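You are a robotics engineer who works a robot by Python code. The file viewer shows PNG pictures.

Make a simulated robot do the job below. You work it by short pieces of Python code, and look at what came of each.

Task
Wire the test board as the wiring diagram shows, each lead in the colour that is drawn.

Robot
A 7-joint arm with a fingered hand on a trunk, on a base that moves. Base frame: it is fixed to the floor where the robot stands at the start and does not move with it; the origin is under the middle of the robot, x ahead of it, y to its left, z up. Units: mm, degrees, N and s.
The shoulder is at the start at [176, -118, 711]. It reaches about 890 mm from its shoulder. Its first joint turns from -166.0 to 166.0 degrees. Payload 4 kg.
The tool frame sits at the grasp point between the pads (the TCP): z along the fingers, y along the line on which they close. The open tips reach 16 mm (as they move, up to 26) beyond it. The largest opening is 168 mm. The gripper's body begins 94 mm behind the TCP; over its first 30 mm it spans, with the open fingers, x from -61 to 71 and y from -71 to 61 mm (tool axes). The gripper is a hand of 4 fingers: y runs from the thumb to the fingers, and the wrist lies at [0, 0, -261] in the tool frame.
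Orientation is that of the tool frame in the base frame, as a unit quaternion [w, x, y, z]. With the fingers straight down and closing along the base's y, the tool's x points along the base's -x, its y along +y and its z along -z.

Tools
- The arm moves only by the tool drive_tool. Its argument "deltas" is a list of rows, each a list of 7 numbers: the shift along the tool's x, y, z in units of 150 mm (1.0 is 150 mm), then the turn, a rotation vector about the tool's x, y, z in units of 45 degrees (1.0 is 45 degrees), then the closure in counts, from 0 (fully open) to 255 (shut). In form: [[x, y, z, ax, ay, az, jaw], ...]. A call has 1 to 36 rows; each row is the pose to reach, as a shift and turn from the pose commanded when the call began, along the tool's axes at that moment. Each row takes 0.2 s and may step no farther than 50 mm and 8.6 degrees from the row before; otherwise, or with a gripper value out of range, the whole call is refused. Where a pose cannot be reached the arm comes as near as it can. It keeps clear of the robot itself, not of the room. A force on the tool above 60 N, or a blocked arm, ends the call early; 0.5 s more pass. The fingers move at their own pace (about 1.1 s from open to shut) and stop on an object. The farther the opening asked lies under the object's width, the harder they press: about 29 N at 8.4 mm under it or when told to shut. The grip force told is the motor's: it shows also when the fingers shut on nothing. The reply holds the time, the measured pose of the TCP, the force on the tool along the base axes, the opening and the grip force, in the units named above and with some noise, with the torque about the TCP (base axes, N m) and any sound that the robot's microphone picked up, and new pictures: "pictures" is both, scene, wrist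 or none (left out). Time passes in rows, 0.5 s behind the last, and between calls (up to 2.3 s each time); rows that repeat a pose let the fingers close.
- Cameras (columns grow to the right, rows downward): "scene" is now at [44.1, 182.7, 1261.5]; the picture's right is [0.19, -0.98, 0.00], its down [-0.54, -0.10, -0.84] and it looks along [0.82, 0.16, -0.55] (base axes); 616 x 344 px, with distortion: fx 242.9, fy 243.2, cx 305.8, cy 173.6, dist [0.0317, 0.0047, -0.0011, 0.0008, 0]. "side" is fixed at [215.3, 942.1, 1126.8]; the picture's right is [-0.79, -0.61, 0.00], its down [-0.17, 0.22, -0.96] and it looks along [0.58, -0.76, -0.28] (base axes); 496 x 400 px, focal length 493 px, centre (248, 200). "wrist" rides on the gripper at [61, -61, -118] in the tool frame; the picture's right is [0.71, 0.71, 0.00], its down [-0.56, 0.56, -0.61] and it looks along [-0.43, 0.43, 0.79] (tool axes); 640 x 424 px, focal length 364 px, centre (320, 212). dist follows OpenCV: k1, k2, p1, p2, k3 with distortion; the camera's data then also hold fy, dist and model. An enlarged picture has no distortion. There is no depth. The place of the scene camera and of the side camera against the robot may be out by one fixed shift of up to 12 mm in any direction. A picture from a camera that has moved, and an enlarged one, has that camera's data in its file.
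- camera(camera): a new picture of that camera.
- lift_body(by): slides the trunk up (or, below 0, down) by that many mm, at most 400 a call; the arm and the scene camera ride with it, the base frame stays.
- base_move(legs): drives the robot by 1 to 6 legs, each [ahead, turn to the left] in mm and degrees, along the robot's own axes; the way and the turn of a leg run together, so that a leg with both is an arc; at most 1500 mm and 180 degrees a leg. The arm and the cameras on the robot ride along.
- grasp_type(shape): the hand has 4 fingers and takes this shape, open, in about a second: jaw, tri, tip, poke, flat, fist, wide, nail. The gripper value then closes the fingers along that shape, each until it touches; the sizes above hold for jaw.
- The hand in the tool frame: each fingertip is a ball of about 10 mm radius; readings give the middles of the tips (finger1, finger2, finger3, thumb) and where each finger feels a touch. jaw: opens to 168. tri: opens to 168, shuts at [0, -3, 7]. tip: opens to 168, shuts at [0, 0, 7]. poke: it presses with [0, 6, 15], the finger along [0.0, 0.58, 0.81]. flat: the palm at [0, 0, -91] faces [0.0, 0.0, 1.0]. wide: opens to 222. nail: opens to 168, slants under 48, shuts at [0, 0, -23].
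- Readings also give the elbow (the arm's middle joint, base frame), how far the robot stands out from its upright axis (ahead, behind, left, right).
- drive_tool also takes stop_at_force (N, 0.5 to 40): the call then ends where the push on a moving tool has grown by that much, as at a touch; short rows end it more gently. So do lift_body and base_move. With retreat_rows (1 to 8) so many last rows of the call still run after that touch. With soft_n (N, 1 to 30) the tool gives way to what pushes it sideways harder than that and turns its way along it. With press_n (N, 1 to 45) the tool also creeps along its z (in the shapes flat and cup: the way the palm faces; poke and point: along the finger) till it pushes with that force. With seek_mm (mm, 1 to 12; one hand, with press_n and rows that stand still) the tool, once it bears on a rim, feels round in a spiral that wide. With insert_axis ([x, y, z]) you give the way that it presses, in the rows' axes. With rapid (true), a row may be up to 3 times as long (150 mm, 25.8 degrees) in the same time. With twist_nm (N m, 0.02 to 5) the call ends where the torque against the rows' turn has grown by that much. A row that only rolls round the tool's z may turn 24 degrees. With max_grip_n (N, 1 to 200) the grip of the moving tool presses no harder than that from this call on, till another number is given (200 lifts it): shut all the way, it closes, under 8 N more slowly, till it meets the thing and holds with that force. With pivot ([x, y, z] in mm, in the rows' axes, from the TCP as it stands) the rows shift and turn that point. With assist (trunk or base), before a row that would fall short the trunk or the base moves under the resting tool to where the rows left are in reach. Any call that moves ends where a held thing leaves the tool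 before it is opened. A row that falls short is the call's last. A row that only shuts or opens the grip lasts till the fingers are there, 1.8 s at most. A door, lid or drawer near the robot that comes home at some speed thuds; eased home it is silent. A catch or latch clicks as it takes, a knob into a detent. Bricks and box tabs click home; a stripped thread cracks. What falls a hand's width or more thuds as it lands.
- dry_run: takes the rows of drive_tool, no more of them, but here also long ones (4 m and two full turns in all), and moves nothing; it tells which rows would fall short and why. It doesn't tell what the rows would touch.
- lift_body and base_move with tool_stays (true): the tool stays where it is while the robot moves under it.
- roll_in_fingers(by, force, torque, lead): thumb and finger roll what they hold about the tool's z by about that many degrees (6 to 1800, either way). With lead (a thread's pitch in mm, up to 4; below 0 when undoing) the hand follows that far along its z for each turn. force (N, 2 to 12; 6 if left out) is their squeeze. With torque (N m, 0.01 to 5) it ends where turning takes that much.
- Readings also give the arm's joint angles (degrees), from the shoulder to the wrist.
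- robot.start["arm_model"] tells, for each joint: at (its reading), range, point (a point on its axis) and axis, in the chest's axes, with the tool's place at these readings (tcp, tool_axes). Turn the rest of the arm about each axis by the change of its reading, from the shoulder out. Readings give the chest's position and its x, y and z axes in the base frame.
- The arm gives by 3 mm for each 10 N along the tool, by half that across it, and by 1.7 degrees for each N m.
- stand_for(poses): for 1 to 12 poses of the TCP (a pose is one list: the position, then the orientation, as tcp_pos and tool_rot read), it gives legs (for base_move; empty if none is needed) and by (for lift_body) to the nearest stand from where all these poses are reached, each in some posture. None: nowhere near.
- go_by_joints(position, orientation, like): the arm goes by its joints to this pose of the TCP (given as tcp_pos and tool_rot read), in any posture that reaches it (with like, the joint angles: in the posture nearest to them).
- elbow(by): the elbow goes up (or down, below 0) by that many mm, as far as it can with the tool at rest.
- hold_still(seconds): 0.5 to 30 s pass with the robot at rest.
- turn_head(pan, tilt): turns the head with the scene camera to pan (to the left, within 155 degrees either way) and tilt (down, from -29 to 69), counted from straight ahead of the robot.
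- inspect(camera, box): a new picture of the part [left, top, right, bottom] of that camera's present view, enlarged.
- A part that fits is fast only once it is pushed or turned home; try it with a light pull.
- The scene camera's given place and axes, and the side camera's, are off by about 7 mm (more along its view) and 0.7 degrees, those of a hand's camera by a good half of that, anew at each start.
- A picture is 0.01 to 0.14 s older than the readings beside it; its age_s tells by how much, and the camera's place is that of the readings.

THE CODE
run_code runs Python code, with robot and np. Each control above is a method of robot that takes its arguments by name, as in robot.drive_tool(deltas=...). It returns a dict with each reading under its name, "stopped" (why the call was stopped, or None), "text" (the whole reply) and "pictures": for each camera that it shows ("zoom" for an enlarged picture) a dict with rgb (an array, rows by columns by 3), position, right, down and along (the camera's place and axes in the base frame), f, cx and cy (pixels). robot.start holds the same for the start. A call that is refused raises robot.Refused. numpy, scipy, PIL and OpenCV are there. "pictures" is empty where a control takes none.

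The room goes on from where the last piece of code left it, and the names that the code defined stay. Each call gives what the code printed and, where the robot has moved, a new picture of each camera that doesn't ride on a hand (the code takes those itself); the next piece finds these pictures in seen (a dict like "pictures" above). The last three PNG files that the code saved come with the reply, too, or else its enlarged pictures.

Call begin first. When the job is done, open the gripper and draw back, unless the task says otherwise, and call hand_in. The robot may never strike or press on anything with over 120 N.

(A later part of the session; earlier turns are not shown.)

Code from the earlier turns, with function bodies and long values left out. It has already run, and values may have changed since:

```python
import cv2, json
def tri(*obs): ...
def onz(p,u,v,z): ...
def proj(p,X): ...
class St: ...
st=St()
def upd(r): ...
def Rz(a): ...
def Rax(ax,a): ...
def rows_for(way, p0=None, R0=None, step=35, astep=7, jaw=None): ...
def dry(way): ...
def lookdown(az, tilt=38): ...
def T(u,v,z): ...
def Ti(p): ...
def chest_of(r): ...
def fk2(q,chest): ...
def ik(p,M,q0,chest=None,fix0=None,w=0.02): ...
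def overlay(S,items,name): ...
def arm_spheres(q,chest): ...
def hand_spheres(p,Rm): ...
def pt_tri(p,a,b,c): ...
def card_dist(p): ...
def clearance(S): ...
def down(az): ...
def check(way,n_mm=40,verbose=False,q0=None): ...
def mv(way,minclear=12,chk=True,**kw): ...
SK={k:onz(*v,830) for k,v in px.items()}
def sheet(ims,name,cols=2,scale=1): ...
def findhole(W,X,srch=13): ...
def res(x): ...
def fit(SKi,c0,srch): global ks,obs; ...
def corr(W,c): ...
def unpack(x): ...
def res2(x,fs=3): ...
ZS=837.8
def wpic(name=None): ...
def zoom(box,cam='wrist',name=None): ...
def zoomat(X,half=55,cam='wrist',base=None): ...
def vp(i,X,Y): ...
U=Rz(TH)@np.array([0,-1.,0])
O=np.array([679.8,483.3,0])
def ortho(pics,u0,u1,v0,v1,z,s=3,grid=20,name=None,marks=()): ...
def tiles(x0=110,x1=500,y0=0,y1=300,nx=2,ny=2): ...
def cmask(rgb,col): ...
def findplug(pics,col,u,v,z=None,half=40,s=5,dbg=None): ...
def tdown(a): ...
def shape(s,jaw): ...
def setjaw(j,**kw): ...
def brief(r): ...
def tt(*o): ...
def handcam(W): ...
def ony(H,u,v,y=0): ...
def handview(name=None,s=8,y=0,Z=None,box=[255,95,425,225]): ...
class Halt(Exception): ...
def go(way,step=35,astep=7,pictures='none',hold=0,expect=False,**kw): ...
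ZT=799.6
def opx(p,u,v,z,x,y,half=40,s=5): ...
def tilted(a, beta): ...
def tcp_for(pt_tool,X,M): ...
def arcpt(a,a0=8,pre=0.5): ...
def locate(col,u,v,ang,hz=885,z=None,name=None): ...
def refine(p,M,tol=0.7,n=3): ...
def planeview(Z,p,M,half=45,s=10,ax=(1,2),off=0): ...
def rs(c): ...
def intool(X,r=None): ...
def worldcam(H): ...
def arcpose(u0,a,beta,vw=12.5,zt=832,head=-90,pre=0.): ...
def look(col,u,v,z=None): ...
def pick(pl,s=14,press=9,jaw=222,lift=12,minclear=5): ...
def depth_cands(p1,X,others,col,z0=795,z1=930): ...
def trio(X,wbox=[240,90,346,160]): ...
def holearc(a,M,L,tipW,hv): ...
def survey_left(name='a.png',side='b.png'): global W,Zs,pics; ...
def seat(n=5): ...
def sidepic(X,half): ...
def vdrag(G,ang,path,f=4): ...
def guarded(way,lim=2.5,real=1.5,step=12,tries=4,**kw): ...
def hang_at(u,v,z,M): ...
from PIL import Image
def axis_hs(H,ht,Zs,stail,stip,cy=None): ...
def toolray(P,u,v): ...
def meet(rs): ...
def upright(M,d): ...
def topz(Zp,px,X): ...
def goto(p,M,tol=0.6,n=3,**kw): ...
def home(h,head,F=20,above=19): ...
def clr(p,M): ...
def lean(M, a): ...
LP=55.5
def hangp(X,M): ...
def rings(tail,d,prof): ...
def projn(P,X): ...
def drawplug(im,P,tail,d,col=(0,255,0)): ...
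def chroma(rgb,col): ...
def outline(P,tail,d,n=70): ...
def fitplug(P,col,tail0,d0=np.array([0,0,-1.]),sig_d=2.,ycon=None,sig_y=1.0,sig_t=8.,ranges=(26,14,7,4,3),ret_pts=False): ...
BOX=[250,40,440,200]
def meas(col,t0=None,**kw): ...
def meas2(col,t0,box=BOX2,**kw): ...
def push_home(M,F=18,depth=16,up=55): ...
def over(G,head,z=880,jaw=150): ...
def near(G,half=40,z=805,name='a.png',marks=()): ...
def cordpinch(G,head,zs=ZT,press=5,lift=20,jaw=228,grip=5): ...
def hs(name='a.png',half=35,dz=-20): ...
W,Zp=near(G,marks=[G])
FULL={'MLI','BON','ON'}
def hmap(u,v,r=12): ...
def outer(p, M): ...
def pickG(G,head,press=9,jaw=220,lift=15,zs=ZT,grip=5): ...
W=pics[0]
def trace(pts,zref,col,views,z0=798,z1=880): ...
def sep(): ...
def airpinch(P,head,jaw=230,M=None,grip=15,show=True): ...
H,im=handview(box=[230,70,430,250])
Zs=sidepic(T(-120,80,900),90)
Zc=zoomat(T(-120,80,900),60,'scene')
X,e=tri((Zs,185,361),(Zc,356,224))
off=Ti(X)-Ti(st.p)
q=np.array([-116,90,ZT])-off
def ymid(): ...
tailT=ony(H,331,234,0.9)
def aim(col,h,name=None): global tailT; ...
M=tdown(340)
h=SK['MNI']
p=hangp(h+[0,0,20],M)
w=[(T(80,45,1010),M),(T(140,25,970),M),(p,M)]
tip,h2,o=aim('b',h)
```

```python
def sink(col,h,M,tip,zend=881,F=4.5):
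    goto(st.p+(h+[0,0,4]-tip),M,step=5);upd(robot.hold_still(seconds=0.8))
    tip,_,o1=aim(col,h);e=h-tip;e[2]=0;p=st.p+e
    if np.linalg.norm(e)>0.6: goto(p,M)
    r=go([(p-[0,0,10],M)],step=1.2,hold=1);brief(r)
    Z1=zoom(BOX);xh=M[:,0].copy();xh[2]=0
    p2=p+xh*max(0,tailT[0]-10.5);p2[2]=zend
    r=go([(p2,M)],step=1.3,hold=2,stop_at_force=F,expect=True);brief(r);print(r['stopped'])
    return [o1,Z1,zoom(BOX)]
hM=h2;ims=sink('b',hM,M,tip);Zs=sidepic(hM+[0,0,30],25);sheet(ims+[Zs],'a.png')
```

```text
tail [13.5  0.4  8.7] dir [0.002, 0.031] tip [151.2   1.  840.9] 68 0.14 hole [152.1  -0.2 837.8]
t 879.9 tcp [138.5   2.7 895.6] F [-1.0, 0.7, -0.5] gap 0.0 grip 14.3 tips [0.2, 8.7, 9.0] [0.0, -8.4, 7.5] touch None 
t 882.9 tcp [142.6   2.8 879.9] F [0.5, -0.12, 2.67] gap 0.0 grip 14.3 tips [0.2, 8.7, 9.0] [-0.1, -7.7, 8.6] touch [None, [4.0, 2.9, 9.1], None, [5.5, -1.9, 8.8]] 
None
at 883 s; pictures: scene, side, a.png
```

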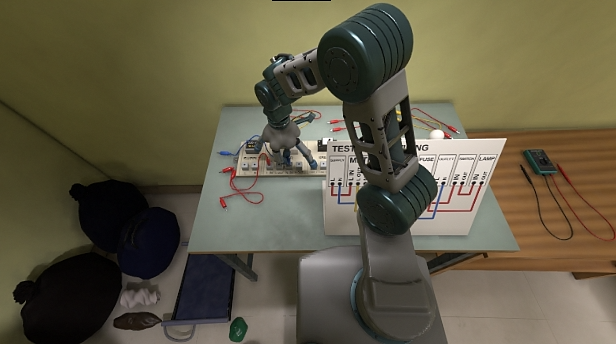

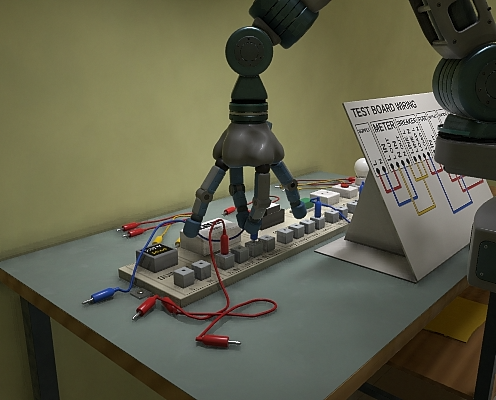

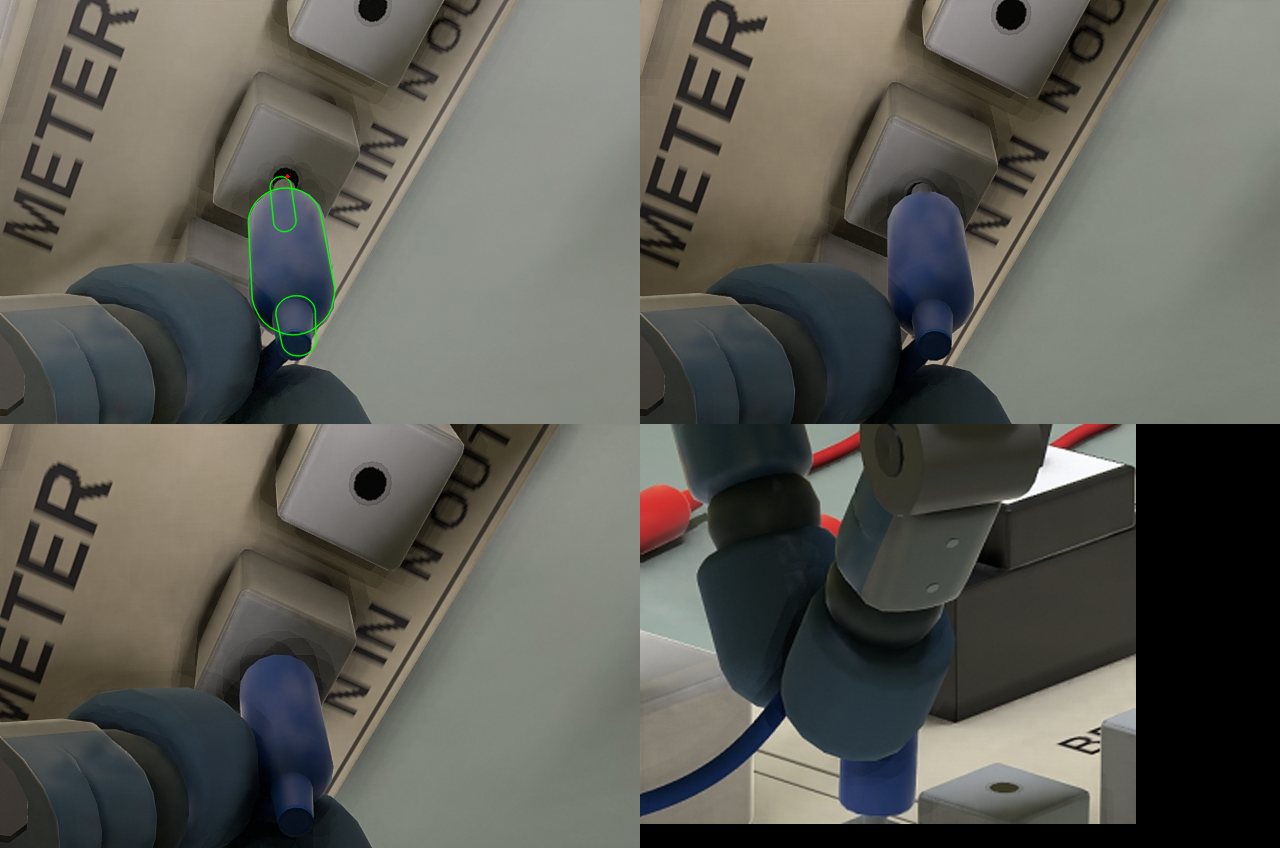

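```python
def finish(col,h,head,key,gap=7,release=True,F=18):
    M=tdown(head);p=tcp_for([0,0.5,6],h+[0,0,gap+18],M);o=outer(p-[0,0,gap+2],M);print('outer',o)
    if release:
        go([(st.p+[0,0,2],None)],hold=1);setjaw(215,max_grip_n=200,n=2)
    mv([(p+[0,0,5],M),(p,M)],step=5,astep=4,hold=1,minclear=5);refine(p,M,0.7,2)
    for i in range(2):
        t,d,q,Hw,im=meas2(col,h+[0,0,39.7+gap],sig_t=3);e=intool(q)-[0,0.5,6];e[2]=0
        if np.linalg.norm(e)>5: sheet([drawplug(im,Hw,t,d)],'a.png');raise Halt('fit off')
        if abs(e[0])<1.0 and abs(e[1])<1.8: break
        goto(st.p+st.R@e,M)
    o1=drawplug(im,Hw,t,d);push_home(M,F=F,depth=gap+14);FULL.add(key)
    mv([(st.p+[0,0,52],M)],step=8,hold=1,minclear=5);return o1
def flush(h,name='a.png',extra=()):
    Zs=sidepic(h+[0,0,18],18);s_=Zs['rgb'].copy();c=proj(Zs,h+[0,0,39.7]);cv2.line(s_,(int(c[0])-40,int(c[1])),(int(c[0])+40,int(c[1])),(0,255,0),1)
    sheet(list(extra)+[s_,wpic()],name)
o1=finish('b',hM,340,'MNI');flush(hM,extra=[o1])
```

```text
outer [[56, 43, 32], [50, 41, 32]]
tail [152.2  -1.6 884.4] dir [-0.013, 0.035] axis at pinch (tool) [1.4 3.3 6. ] 65 0.08
tail [152.   -2.  884.1] dir [-0.003, 0.032] axis at pinch (tool) [0.8 0.6 6. ] 63 0.11
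contact [0.3 1.1 6.3] tips [0.1 1.  6.3] rel [0.2 0.1 0. ] grip 25.9 F [0.6, -0.01, -0.12]
t 898.0 tcp [152.9   0.1 860.2] F [-0.4, -1.7, 3.2] gap 8.3 grip 26.1 tips [0.6, 13.1, 6.3] [-0.7, -12.0, 5.9] touch [None, [-0.2, 6.7, 6.0], None, [0.3, -6.0, 6.1]] 
went 10.5 stopped
at 902 s; pictures: scene, side, a.png
```

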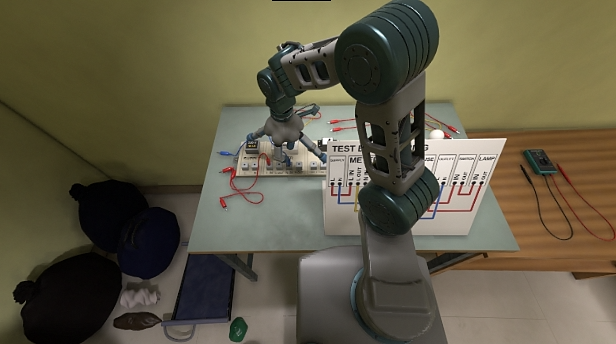

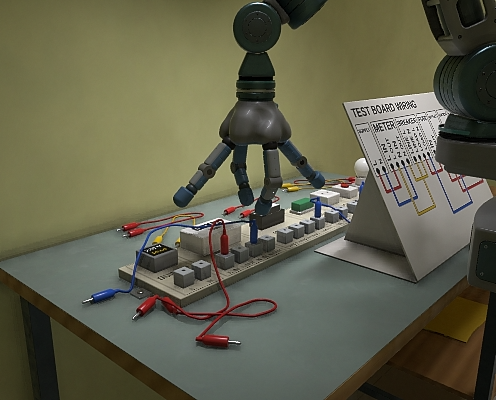

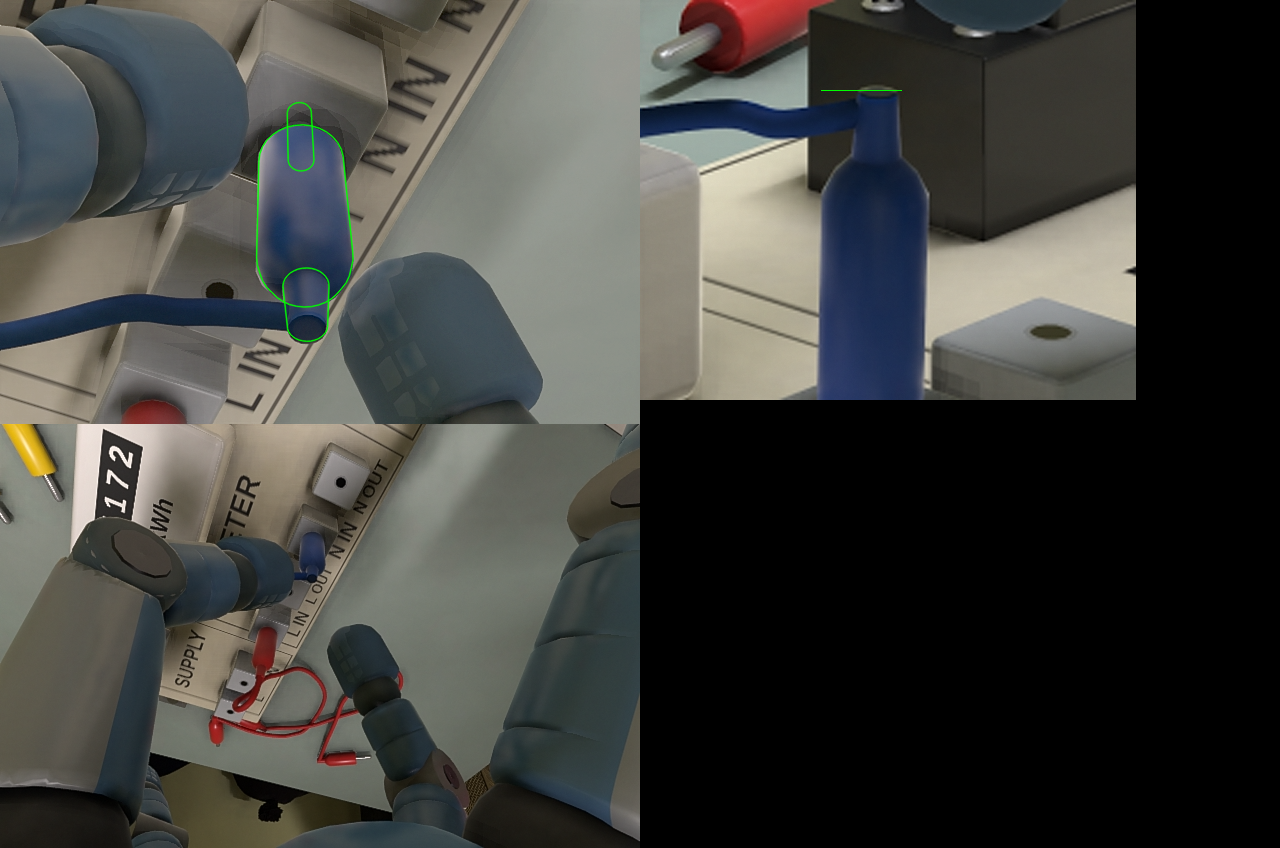

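```python
def scout(G,head,z=900,half=45,zref=812,s=7,sh=35):
    global W,Zp,Zs
    W=wpic();Zp=zoomat(T(*G,zref),90,base=W);raw=ortho([W,Zp],G[0]-half,G[0]+half,G[1]-half,G[1]+half,zref,s=s,grid=10,name='a.png')
    Zs=sidepic(T(*G,zref+10),sh);sheet([np.array(Image.open('a.png')),Zs],'a.png')
mv([(T(130,10,965),tdown(320),150),(T(-20,50,975),tdown(240),150),(T(-60,70,925),tdown(195),150)],hold=2)
scout((-60,70),195)
```

```text
at 907 s; pictures: scene, side, a.png
```

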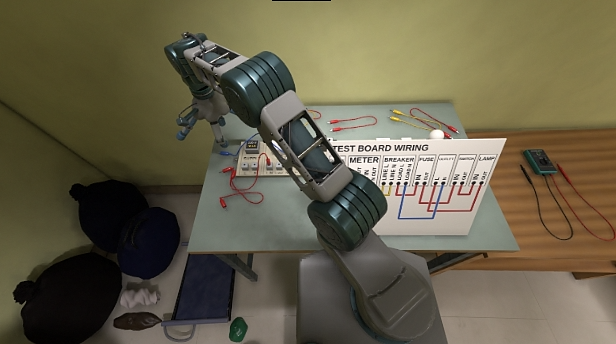

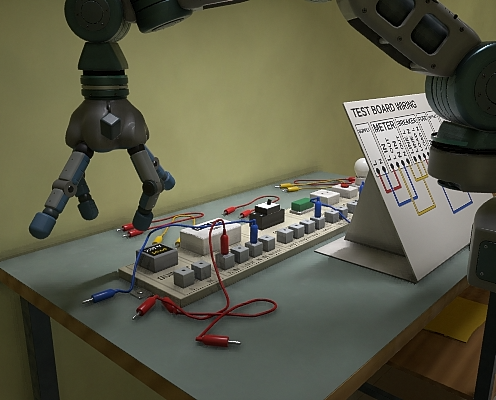

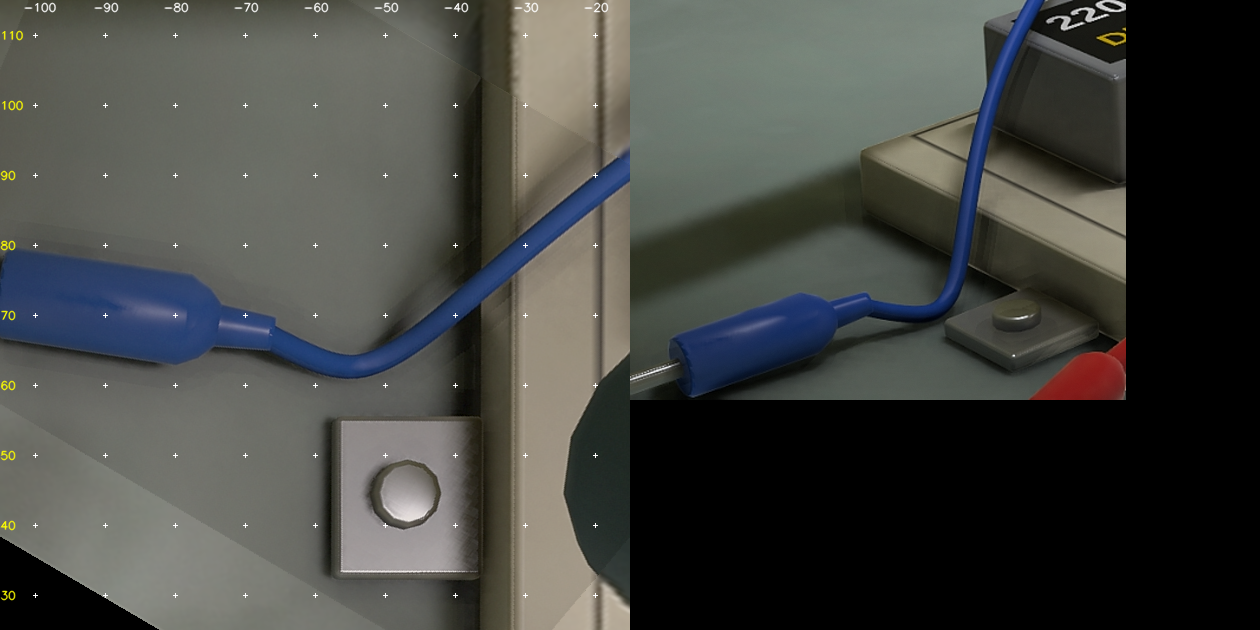

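```python
trace([(-67,67.5),(-61,64.5),(-55,62.7),(-50,64.5),(-46,67.5),(-42,70.5),(-38,73.7),(-30,80),(-20,88)],812,'b',[Zs],796,860)
```

```text
(-67, 67.5) [[-66.0, 69.2, 806.0], [-66.6, 68.2, 809.5]]
(-61, 64.5) [[-59.5, 66.5, 804.5]]
(-55, 62.7) [[-52.8, 65.3, 802.2]]
(-50, 64.5) [[-47.2, 67.6, 800.8]]
(-46, 67.5) [[-43.1, 70.6, 801.0]]
(-42, 70.5) [[-39.4, 73.3, 802.8]]
(-38, 73.7) [[-36.1, 75.7, 805.8]]
(-30, 80) [[-30.9, 79.1, 814.8]]
(-20, 88) [[-24.5, 83.6, 823.8]]
at 907 s; pictures: none, as the robot has not moved
```

```python
pl=look('b',-88,72);G=pl['F']-pl['d']*14;print(G,[ (h,outer(T(*G,818),tdown(h))) for h in(158,162,166)])
pickG(G,162);seat(1);H,Zs=hs('a.png',40,-10)
```

```text
F [-105.   75.] ang 171.3 w 12.9
[-91.1  72.9] [(158, [[820, 811, 802], [8, -1, -10]]), (162, [[820, 811, 802], [8, -1, -10]]), (166, [[820, 811, 802], [8, -1, -34]])]
t 915.5 tcp [-90.6  72.6 818.4] F [-0.7, 0.56, 7.07] gap 22.6 grip 0.1 tips [-0.3, 20.3, 7.7] [0.0, -19.2, 6.4] touch [None, [-0.6, 22.5, 17.9], None, [-1.0, -20.9, 18.2]] 
t 917.4 tcp [-90.2  75.1 818.7] F [0.06, 0.06, 9.01] gap 7.6 grip 5.1 tips [-0.4, 13.6, 6.9] [0.9, -12.4, 6.8] touch [None, [0.3, 9.4, 13.1], [-114.9, -0.6, 1.2], [0.7, -5.5, 10.0]] 
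t 918.7 tcp [-91.1  73.5 829.2] F [0.2, 0.0, -0.3] gap 6.5 grip 5.2 tips [-1.1, 13.6, 5.9] [0.4, -10.7, 5.7] touch [None, [-0.3, 6.5, 10.8], None, [-0.3, -3.9, 8.4]] 
[[102.0, 0.2, 1.5], [-1.1, 13.6, 5.9], [-104.8, 0.6, 2.0], [0.4, -10.7, 5.7]]
contact [-0.1  1.5  9.8] tips [-0.4  1.5  5.8] rel [0.2 0.  4. ] grip 5.0 F [0.24, 0.38, -0.3]
at 919 s; pictures: scene, side, a.png
```

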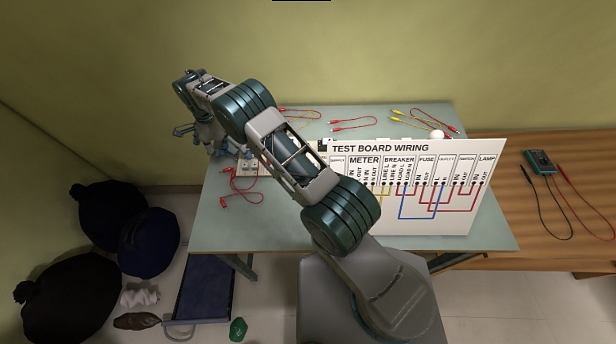

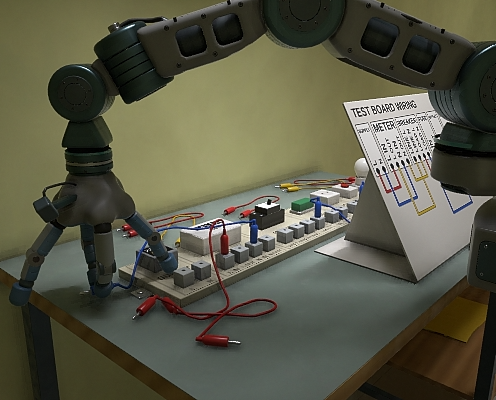

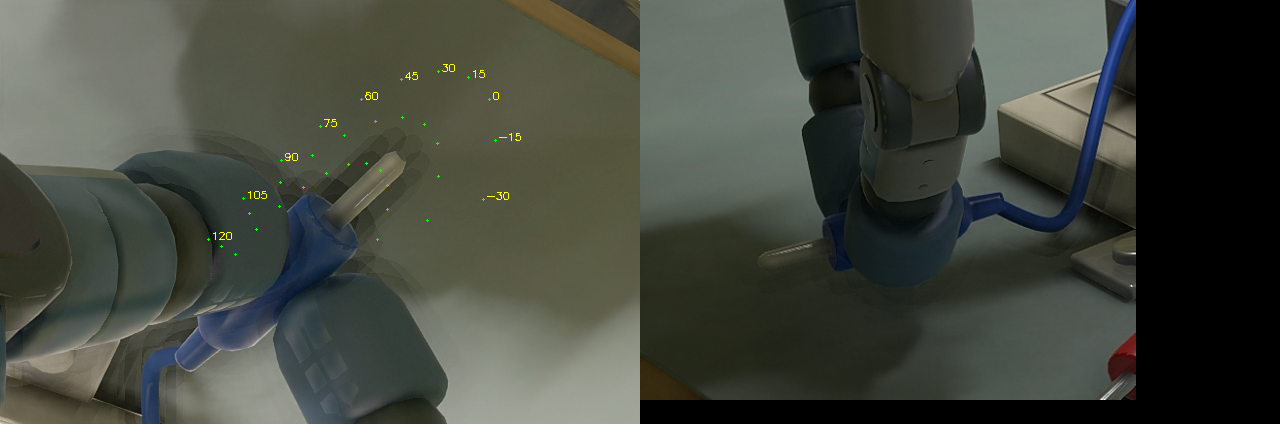

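```python
M=tdown(158);p0=T(-76,82,845)
go([(st.p+[0,0,16],None),(p0,M)],step=6,hold=1);print(outer(p0-[0,0,25],M))
r=go([(T(-76,82,820),M)],step=2.5,stop_at_force=2.2,expect=True);brief(r)
setjaw(216,max_grip_n=200,n=2);go([(st.p+[0,0,45],M,216),(T(-55,70,915),tdown(170),150)],step=12,hold=2)
scout((-50,70),170,zref=815)
```

```text
[[822, 813, 804], [10, 1, -8]]
t 923.2 tcp [-75.7  80.8 825.8] F [-1.3, -0.3, 1.5] gap 6.5 grip 5.4 tips [-1.1, 13.6, 5.9] [0.4, -10.7, 5.7] touch [None, [0.0, 6.7, 10.1], [-102.7, -0.2, 10.0], [0.2, -4.5, 9.2]]
at 927 s; pictures: scene, side, a.png
```

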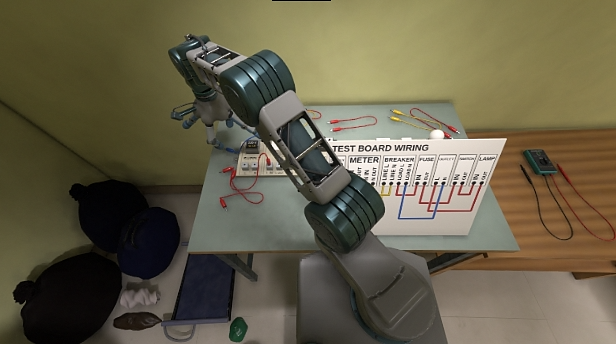

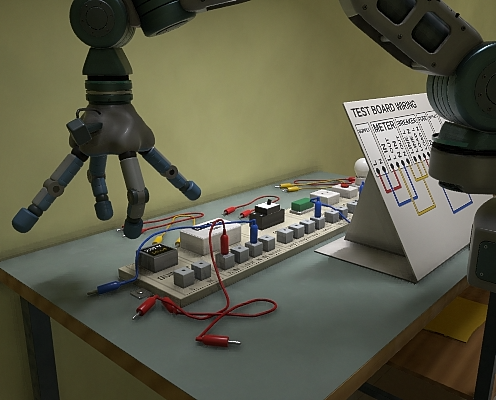

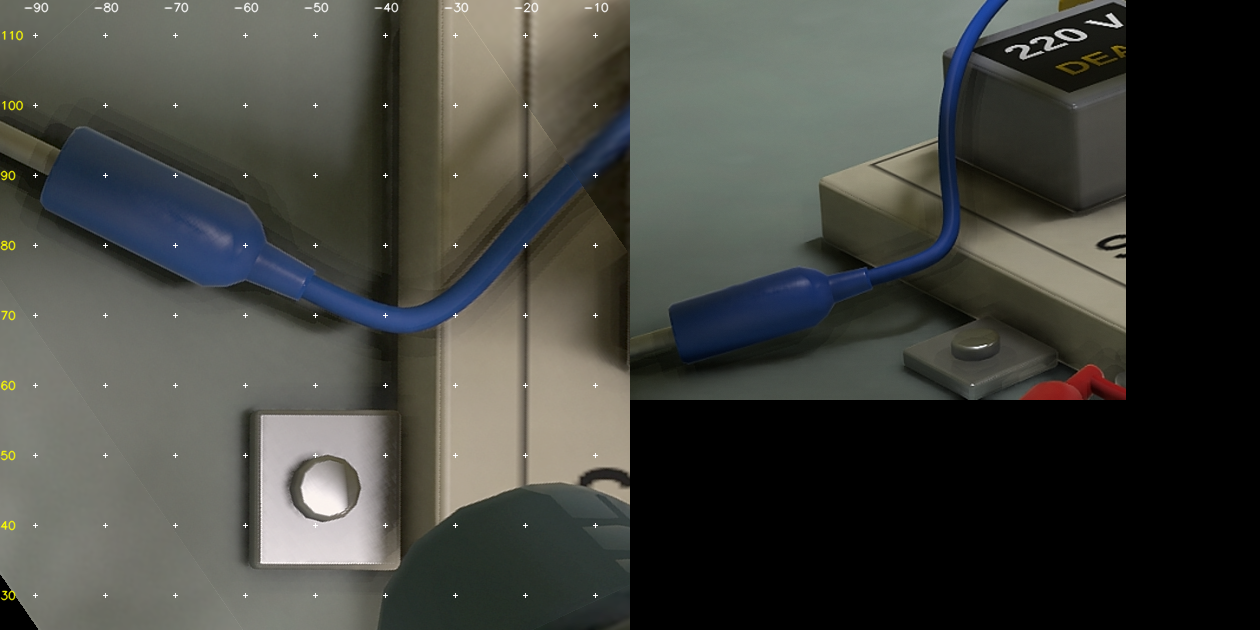

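```python
trace([(-52,75),(-47,72.3),(-42,70),(-37,69.3),(-32,71),(-27,76),(-22,82)],815,'b',[Zs],796,860)
print(tt((W,*proj(W,T(-50.5,74.5,815))),(Zs,240,277)))
for h in(160,165,170,175,180,190,200): print(h,outer(T(-42,71,820),tdown(h)))
```

```text
(-52, 75) [[-50.5, 75.9, 810.8], [-51.7, 75.2, 814.2]]
(-47, 72.3) [[-46.1, 72.8, 812.5]]
(-42, 70) [[-41.5, 70.2, 813.8]]
(-37, 69.3) [[-36.9, 69.3, 814.8]]
(-32, 71) [[-32.3, 70.8, 815.8]]
(-27, 76) [[-27.5, 75.8, 816.0]]
(-22, 82) [[-23.1, 81.4, 817.2]]
(array([-49. ,  74.9, 812.1]), [0.5, 0.5])
160 [[822, 13, 4], [10, 1, -8]]
165 [[822, 813, 4], [10, 1, -8]]
170 [[822, 813, 4], [-21, 1, -8]]
175 [[822, 813, 4], [-24, 1, -8]]
180 [[822, 813, 4], [-24, 1, -8]]
190 [[822, 813, 4], [-23, 1, -8]]
200 [[822, 13, 4], [10, 1, -35]]
at 927 s; pictures: none, as the robot has not moved
```

```python
M=tilted(178,12);Z0=airpinch((-43.5,71.2,814.5),0,M=M,jaw=234)
if sep()>16.5:
    go([(st.p+[0,0,14],None)],step=5);setjaw(255,max_grip_n=12,n=2);print(sep())
    go([(T(-48,70,860),tilted(180,6)),(T(-45,65,915),tdown(190))],step=8,hold=3);brief(st.r)
H,im=handview(box=[230,70,430,250]);sheet([Z0,im,sidepic(st.p-[0,0,35],45)],'a.png')
```

```text
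outer [[798, 791, -14], [37, 26, -10]]
t 929.5 tcp [-43.9  68.9 880. ] F [0.2, -0.5, 0.5] gap 14.0 grip 0.1 tips [0.6, 16.4, 5.9] [-0.4, -16.4, 6.6] touch None 
Traceback (most recent call last):
  File "code175", line 2, in <module>
    M=tilted(178,12);Z0=airpinch((-43.5,71.2,814.5),0,M=M,jaw=234)
                        ~~~~~~~~^^^^^^^^^^^^^^^^^^^^^^^^^^^^^^^^^^
  File "code162", line 6, in airpinch
    guarded([(p+[0,0,1],M,jaw)],step=6,minclear=5);refine(p,M,0.9,2);brief(st.r)
    ~~~~~~~^^^^^^^^^^^^^^^^^^^^^^^^^^^^^^^^^^^^^^^
  File "code105", line 9, in guarded
    n=len(rows_for([w],step=step)[0]);r=go([w],step=step if n<=36 else step*n/34,stop_at_force=lim,expect=True,**kw)
                                        ~~^^^^^^^^^^^^^^^^^^^^^^^^^^^^^^^^^^^^^^^^^^^^^^^^^^^^^^^^^^^^^^^^^^^^^^^^^^
  File "code34", line 12, in go
    if e>8: brief(r);raise Halt('short by %.1f: %s'%(e,r['text'][-300:]))
                     ^^^^^^^^^^^^^^^^^^^^^^^^^^^^^^^^^^^^^^^^^^^^^^^^^^^^
Halt: short by 57.2: of: [160.0, -190.0]
trunk travel left (down, up): [-584.0, 6.0]
robot x, y, heading: [173.5, 142.2, -5.3]
stands out: [612.0, 256.0, 569.0, 267.0]
chest position: [171.0, 142.0, 1101.4]
chest axes: [[0.9958, -0.0912, 0.0], [0.0912, 0.9958, -0.0002], [0.0001, 0.0002, 1.0]]
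head pan, tilt: [0.0, 58.1]
at 930 s; pictures: scene, side
```

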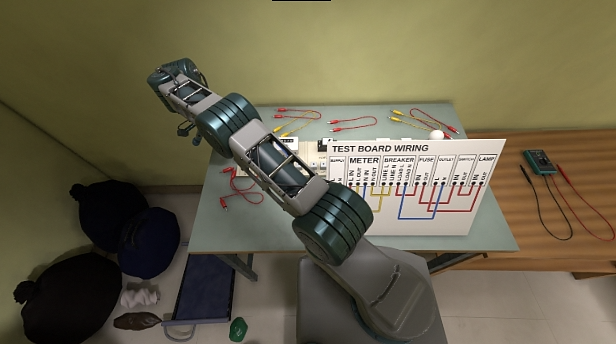

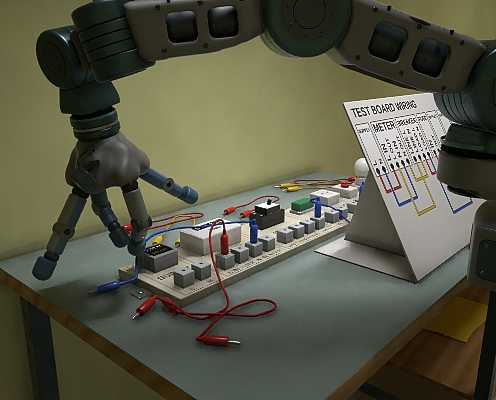

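```python
print(st.r['text'][:1200])
p=tcp_for([0,0,7.5],T(-43.5,71.2,814.5),M);print(check([(p,M)]))
print(robot.dry_run(deltas=rows_for([(p,M)],step=10)[0])['text'][:600])
```

```text
time_s: 929.5
tcp_pos: [752.3, 521.0, 880.0]
tool_rot: [0.068, 0.746, 0.658, -0.076]
force: [0.2, -0.5, 0.5]
wrist_torque: [0.03, 0.0, 0.01]
finger_gap: 14.0
grip_force: 0.1
shape: tip
fingertips: [[124.1, -0.6, -13.4], [0.6, 16.4, 5.9], [-124.1, 0.4, -12.2], [-0.4, -16.4, 6.6]]
joint angles: [-48.2, -1.2, 64.4, 43.1, 41.8, 78.8, 10.5]
elbow: [530.7, 422.2, 1185.1]
out of reach, approached as far as the arm can: row 1 (row 1: the arm can't take that pose from this posture; short by 6.0 mm and 0.0 degrees)
joints allow a turn about the tool's z of: [160.0, -190.0]
trunk travel left (down, up): [-584.0, 6.0]
robot x, y, heading: [173.5, 142.2, -5.3]
stands out: [612.0, 256.0, 569.0, 267.0]
chest position: [171.0, 142.0, 1101.4]
chest axes: [[0.9958, -0.0912, 0.0], [0.0912, 0.9958, -0.0002], [0.0001, 0.0002, 1.0]]
head pan, tilt: [0.0, 58.1]
{'clear': (121, 'link0-card'), 'err': np.float64(0.0), 'lim': 40, 'q': [-56.0, 11.0, 70.0, 45.0, 28.0, 72.0, 21.0]}
every row is in reach
fingertips at the last pose, as now bent (base frame): [[770.0, 645.0, 810.0], [771.0, 519.0, 817.0], [742.0, 404.0, 860.0], [740.0, 522.0, 816.0]]
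at 930 s; pictures: scene, side
```

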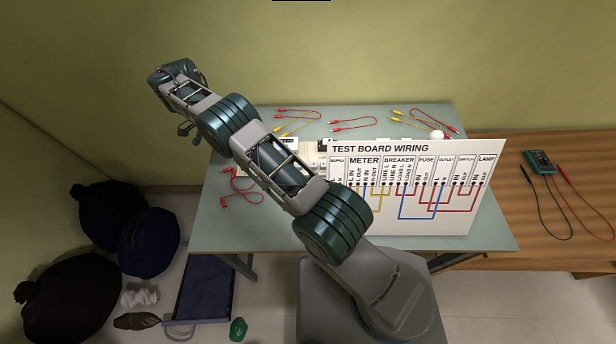

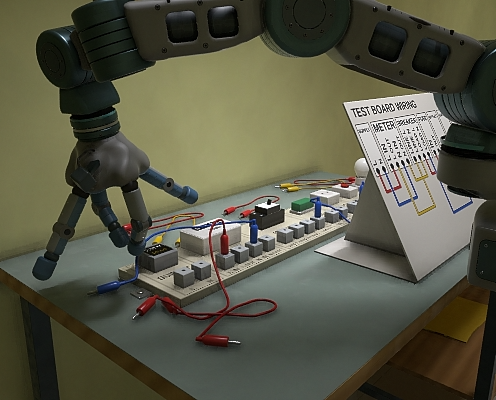

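```python
r=go([(p+[0,0,25],M,234)],step=10,hold=1);brief(r);print(r['joint angles'])
guarded([(p+[0,0,1],M,234)],step=6,minclear=5);refine(p,M,0.9,2);brief(st.r)
Z0=zoom([235,110,405,260]);sheet([Z0,sidepic(st.p,35)],'a.png')
```

```text
t 931.0 tcp [-46.   73.5 846.5] F [-0.6, -0.3, -0.4] gap 13.9 grip 0.1 tips [0.6, 16.4, 5.9] [-0.4, -16.4, 6.6] touch None 
[-44.0, -5.3, 65.3, 47.1, 30.3, 74.9, 22.0]
t 933.6 tcp [-45.   70.8 823.1] F [0.3, 0.4, 0.7] gap 13.9 grip 0.1 tips [0.6, 16.4, 5.9] [-0.4, -16.4, 6.6] touch None
at 934 s; pictures: scene, side, a.png
```

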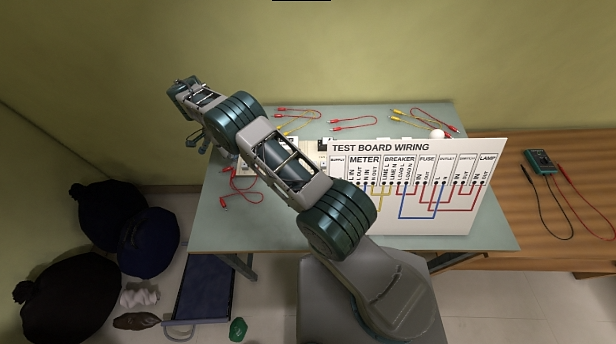

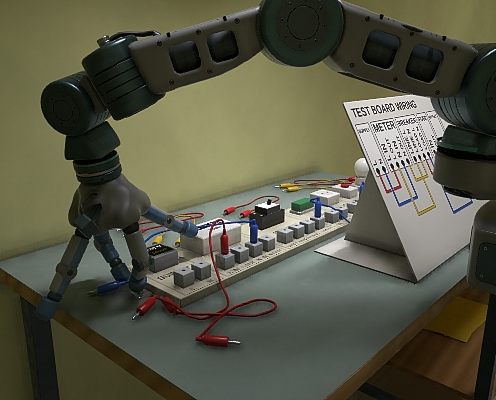

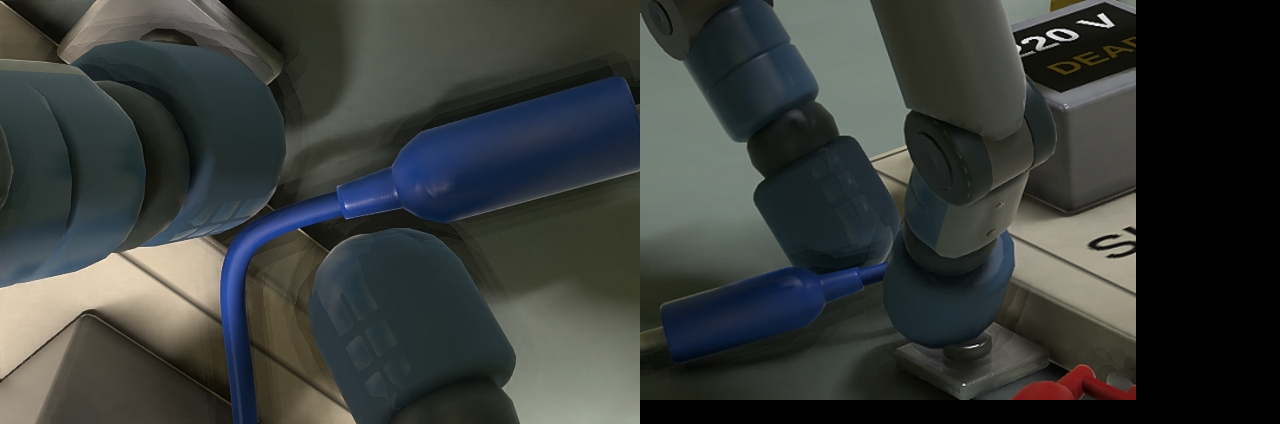

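```python
go([(p+1.2*U-[0,0,0.5],M)],hold=1);brief(st.r)
r=setjaw(255,max_grip_n=5,n=6);brief(r);print(sep())
if sep()>16.5:
    go([(st.p+[0,0,16]-U,None)],step=5);setjaw(255,max_grip_n=12,n=2);print(sep())
    go([(T(-45,70,860),tilted(180,4)),(T(-40,62,915),tdown(190))],step=8,hold=3);brief(st.r)
H,im=handview(box=[230,70,430,250]);sheet([im,sidepic(st.p-[0,0,35],45)],'a.png')
```

```text
t 934.2 tcp [-45.3  70.9 821. ] F [-0.1, 0.2, 3.3] gap 14.3 grip 0.0 tips [0.6, 16.4, 5.9] [-0.2, -15.0, 5.7] touch [None, None, None, [6.1, -16.2, 17.2]] 
t 936.1 tcp [-44.   72.  821.1] F [0.01, 0.04, 1.88] gap 0.3 grip 3.0 tips [-0.2, 10.3, 8.6] [0.1, -10.4, 9.1] touch [None, [5.9, 11.0, 20.0], None, [6.1, -15.4, 15.9]] 
20.7
19.2
t 941.5 tcp [-39.7  62.  915.1] F [-0.13, 0.01, 0.3] gap 0.3 grip 12.1 tips [-0.2, 8.5, 8.9] [-0.6, -8.9, 9.0] touch None
at 941 s; pictures: scene, side, a.png
```

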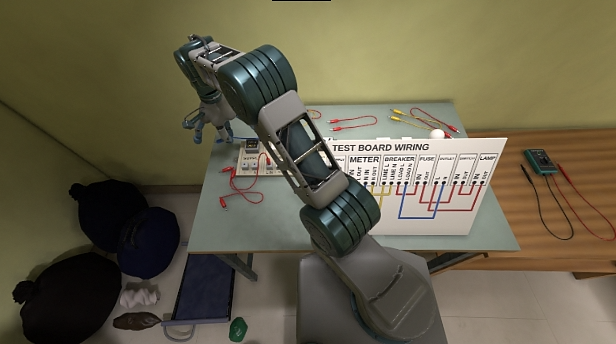

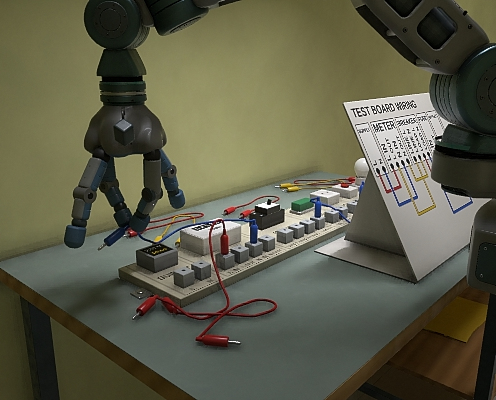

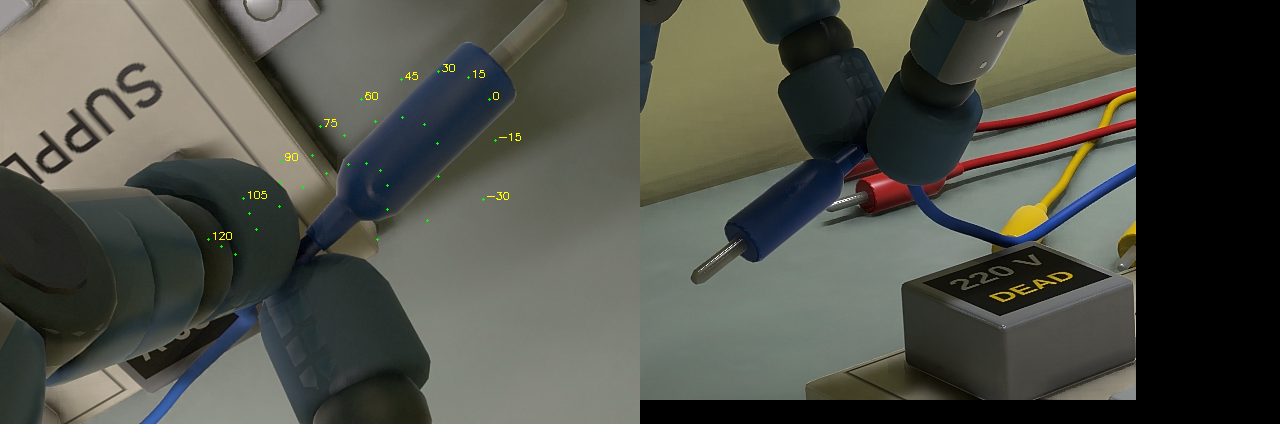

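```python
go([(T(-55,60,885),tdown(190))],step=8)
r=setjaw(255,max_grip_n=3,n=6);brief(r);print(sep())
H,im=handview(box=[230,70,430,250]);H2,im2=handview(box=[285,165,365,235]);sheet([im,im2,sidepic(st.p-[0,0,25],35)],'a.png')
```

```text
t 944.5 tcp [-56.1  60.5 884.2] F [-0.25, 0.02, -0.13] gap 0.3 grip 2.5 tips [0.5, 10.5, 10.0] [-0.6, -8.9, 9.0] touch None 
19.4
at 944 s; pictures: scene, side, a.png
```

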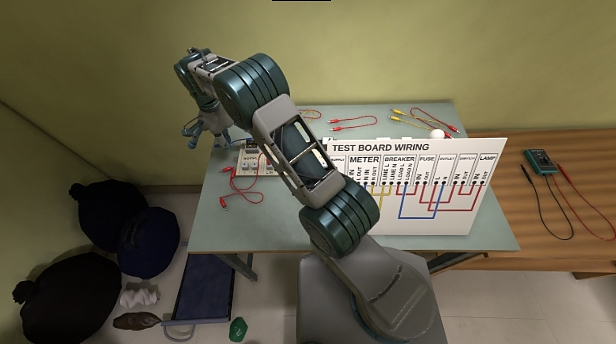

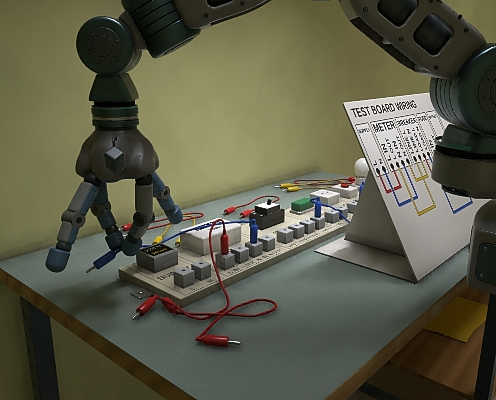

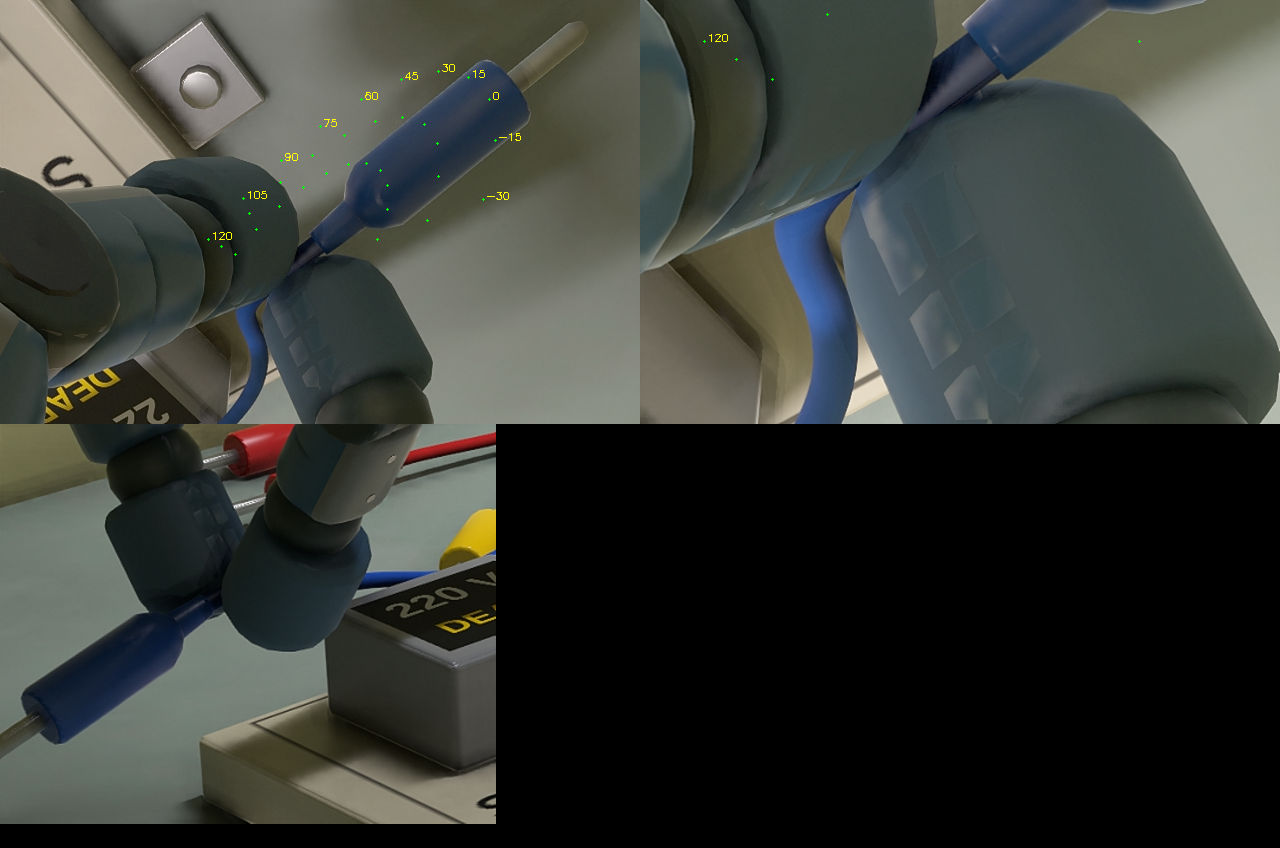

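```python
Zs=sidepic(st.p-[0,0,25],35);Hw=worldcam(H)
a,e1=tri((Hw,318,243),(Zs,214,176));b,e2=tri((Hw,513,83),(Zs,42,297));a=intool(a);b=intool(b);d=(b-a)/np.linalg.norm(b-a)
print(a,b,e1,e2,d.round(2).tolist(),np.linalg.norm(b-a),np.degrees(np.arctan2(d[2],d[0])))
setjaw(255,max_grip_n=10,n=2)
r=mv([(T(-40,60,930),tdown(210)),(T(0,65,935),tilted(270,20))],step=10,hold=2);brief(r)
H,im=handview(box=[230,50,450,250]);Zs=sidepic(st.p-[0,0,35],55);sheet([im,Zs],'a.png')
```

```text
[ 8.5 -0.1 10.6] [47.1  6.7 23.9] [0.9, 0.9] [0.7, 0.7] [0.93, 0.16, 0.32] 41.329439878773925 19.041091219961256
t 949.1 tcp [  0.6  63.7 937. ] F [-0.04, 0.19, -0.44] gap 0.3 grip 10.1 tips [0.0, 10.2, 8.8] [-0.6, -8.9, 9.0] touch None
at 950 s; pictures: scene, side, a.png
```

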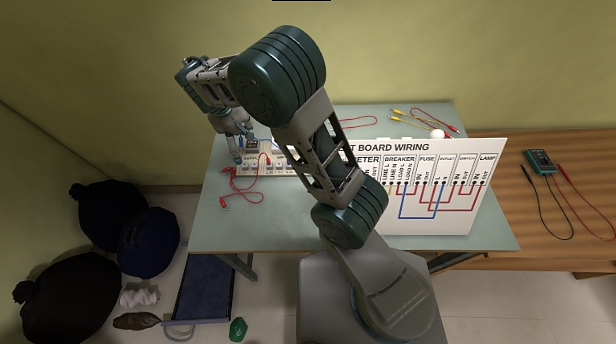

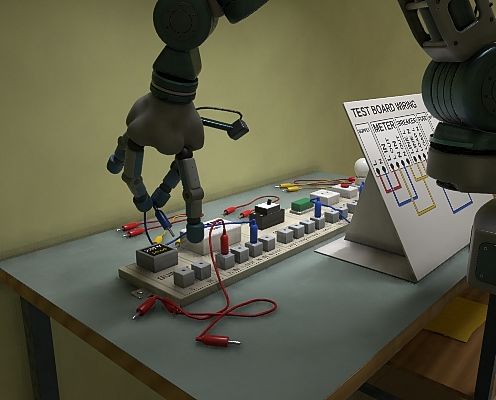

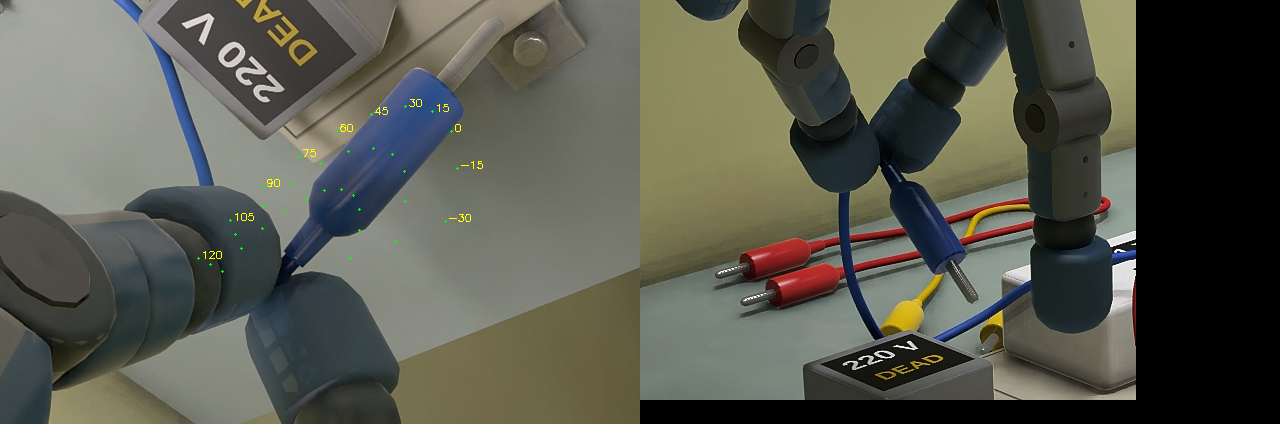

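```python
Hw=worldcam(H);X,e=tri((Hw,497,24),(Zs,333,298));tp=intool(X);X,e2=tri((Hw,293,258),(Zs,251,172));J=intool(X);print(tp,e,J,e2)
d=st.R@(tp-J);a0=np.degrees(np.arcsin(-d[2]/np.linalg.norm(d)));L=np.linalg.norm(d);print(a0,L,Ti(O+d))
def jpose(a,beta,u0=0,vw=12.5,zt=831,pre=0):
    M=tilted(270,beta);return tcp_for(J,T(u0,vw+L*np.cos(np.radians(a))-pre,zt+L*np.sin(np.radians(a))),M),M
u0=-Ti(O+d)[0]*0.7
w=[jpose(a0,20,u0,pre=-4),jpose(60,14,u0),jpose(75,7,u0),jpose(88,0,u0)];print([outer(*x) for x in w],check(w))
guarded([w[0]],step=6);refine(*w[0],1,1);ims=[sidepic(T(0,25,860),45)]
for x in w[1:]:
    r=go([x],step=3,astep=3,hold=2,stop_at_force=5,expect=True);brief(r);ims.append(sidepic(T(0,25,860),45))
    if r['stopped'] or sep()<16: break
sheet(ims,'a.png')
```

```text
[59.8  0.5 32.3] [0.4, 0.4] [ 8.9  0.3 14.2] [1.3, 1.3]
39.822929703241215 54.0240449282002 [ -0.1 -41.5 -34.6]
[[[41, 36, 21], [126, 114, 100]], [[66, 60, 55], [126, 114, 102]], [[86, 78, 71], [116, 105, 95]], [[102, 93, 84], [102, 93, 72]]] {'clear': (76, 'link0-card'), 'err': np.float64(0.0), 'lim': 42, 'q': [-30.0, -15.0, 32.0, 94.0, -0.0, 54.0, -45.0]}
t 954.8 tcp [ -0.4  46.8 894.1] F [-0.11, 0.14, 0.01] gap 0.3 grip 10.3 tips [0.0, 10.2, 8.8] [-0.6, -8.9, 9.0] touch None 
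t 956.4 tcp [  0.8  30.8 898.4] F [0.1, 0.18, -0.11] gap 0.3 grip 9.8 tips [0.0, 10.2, 8.8] [-0.6, -8.9, 9.0] touch None 
t 957.6 tcp [  0.5  24.2 899.8] F [0.12, -0.01, 0.31] gap 0.3 grip 10.3 tips [0.0, 10.2, 8.8] [-0.4, -7.8, 8.9] touch None
at 958 s; pictures: scene, side, a.png
```

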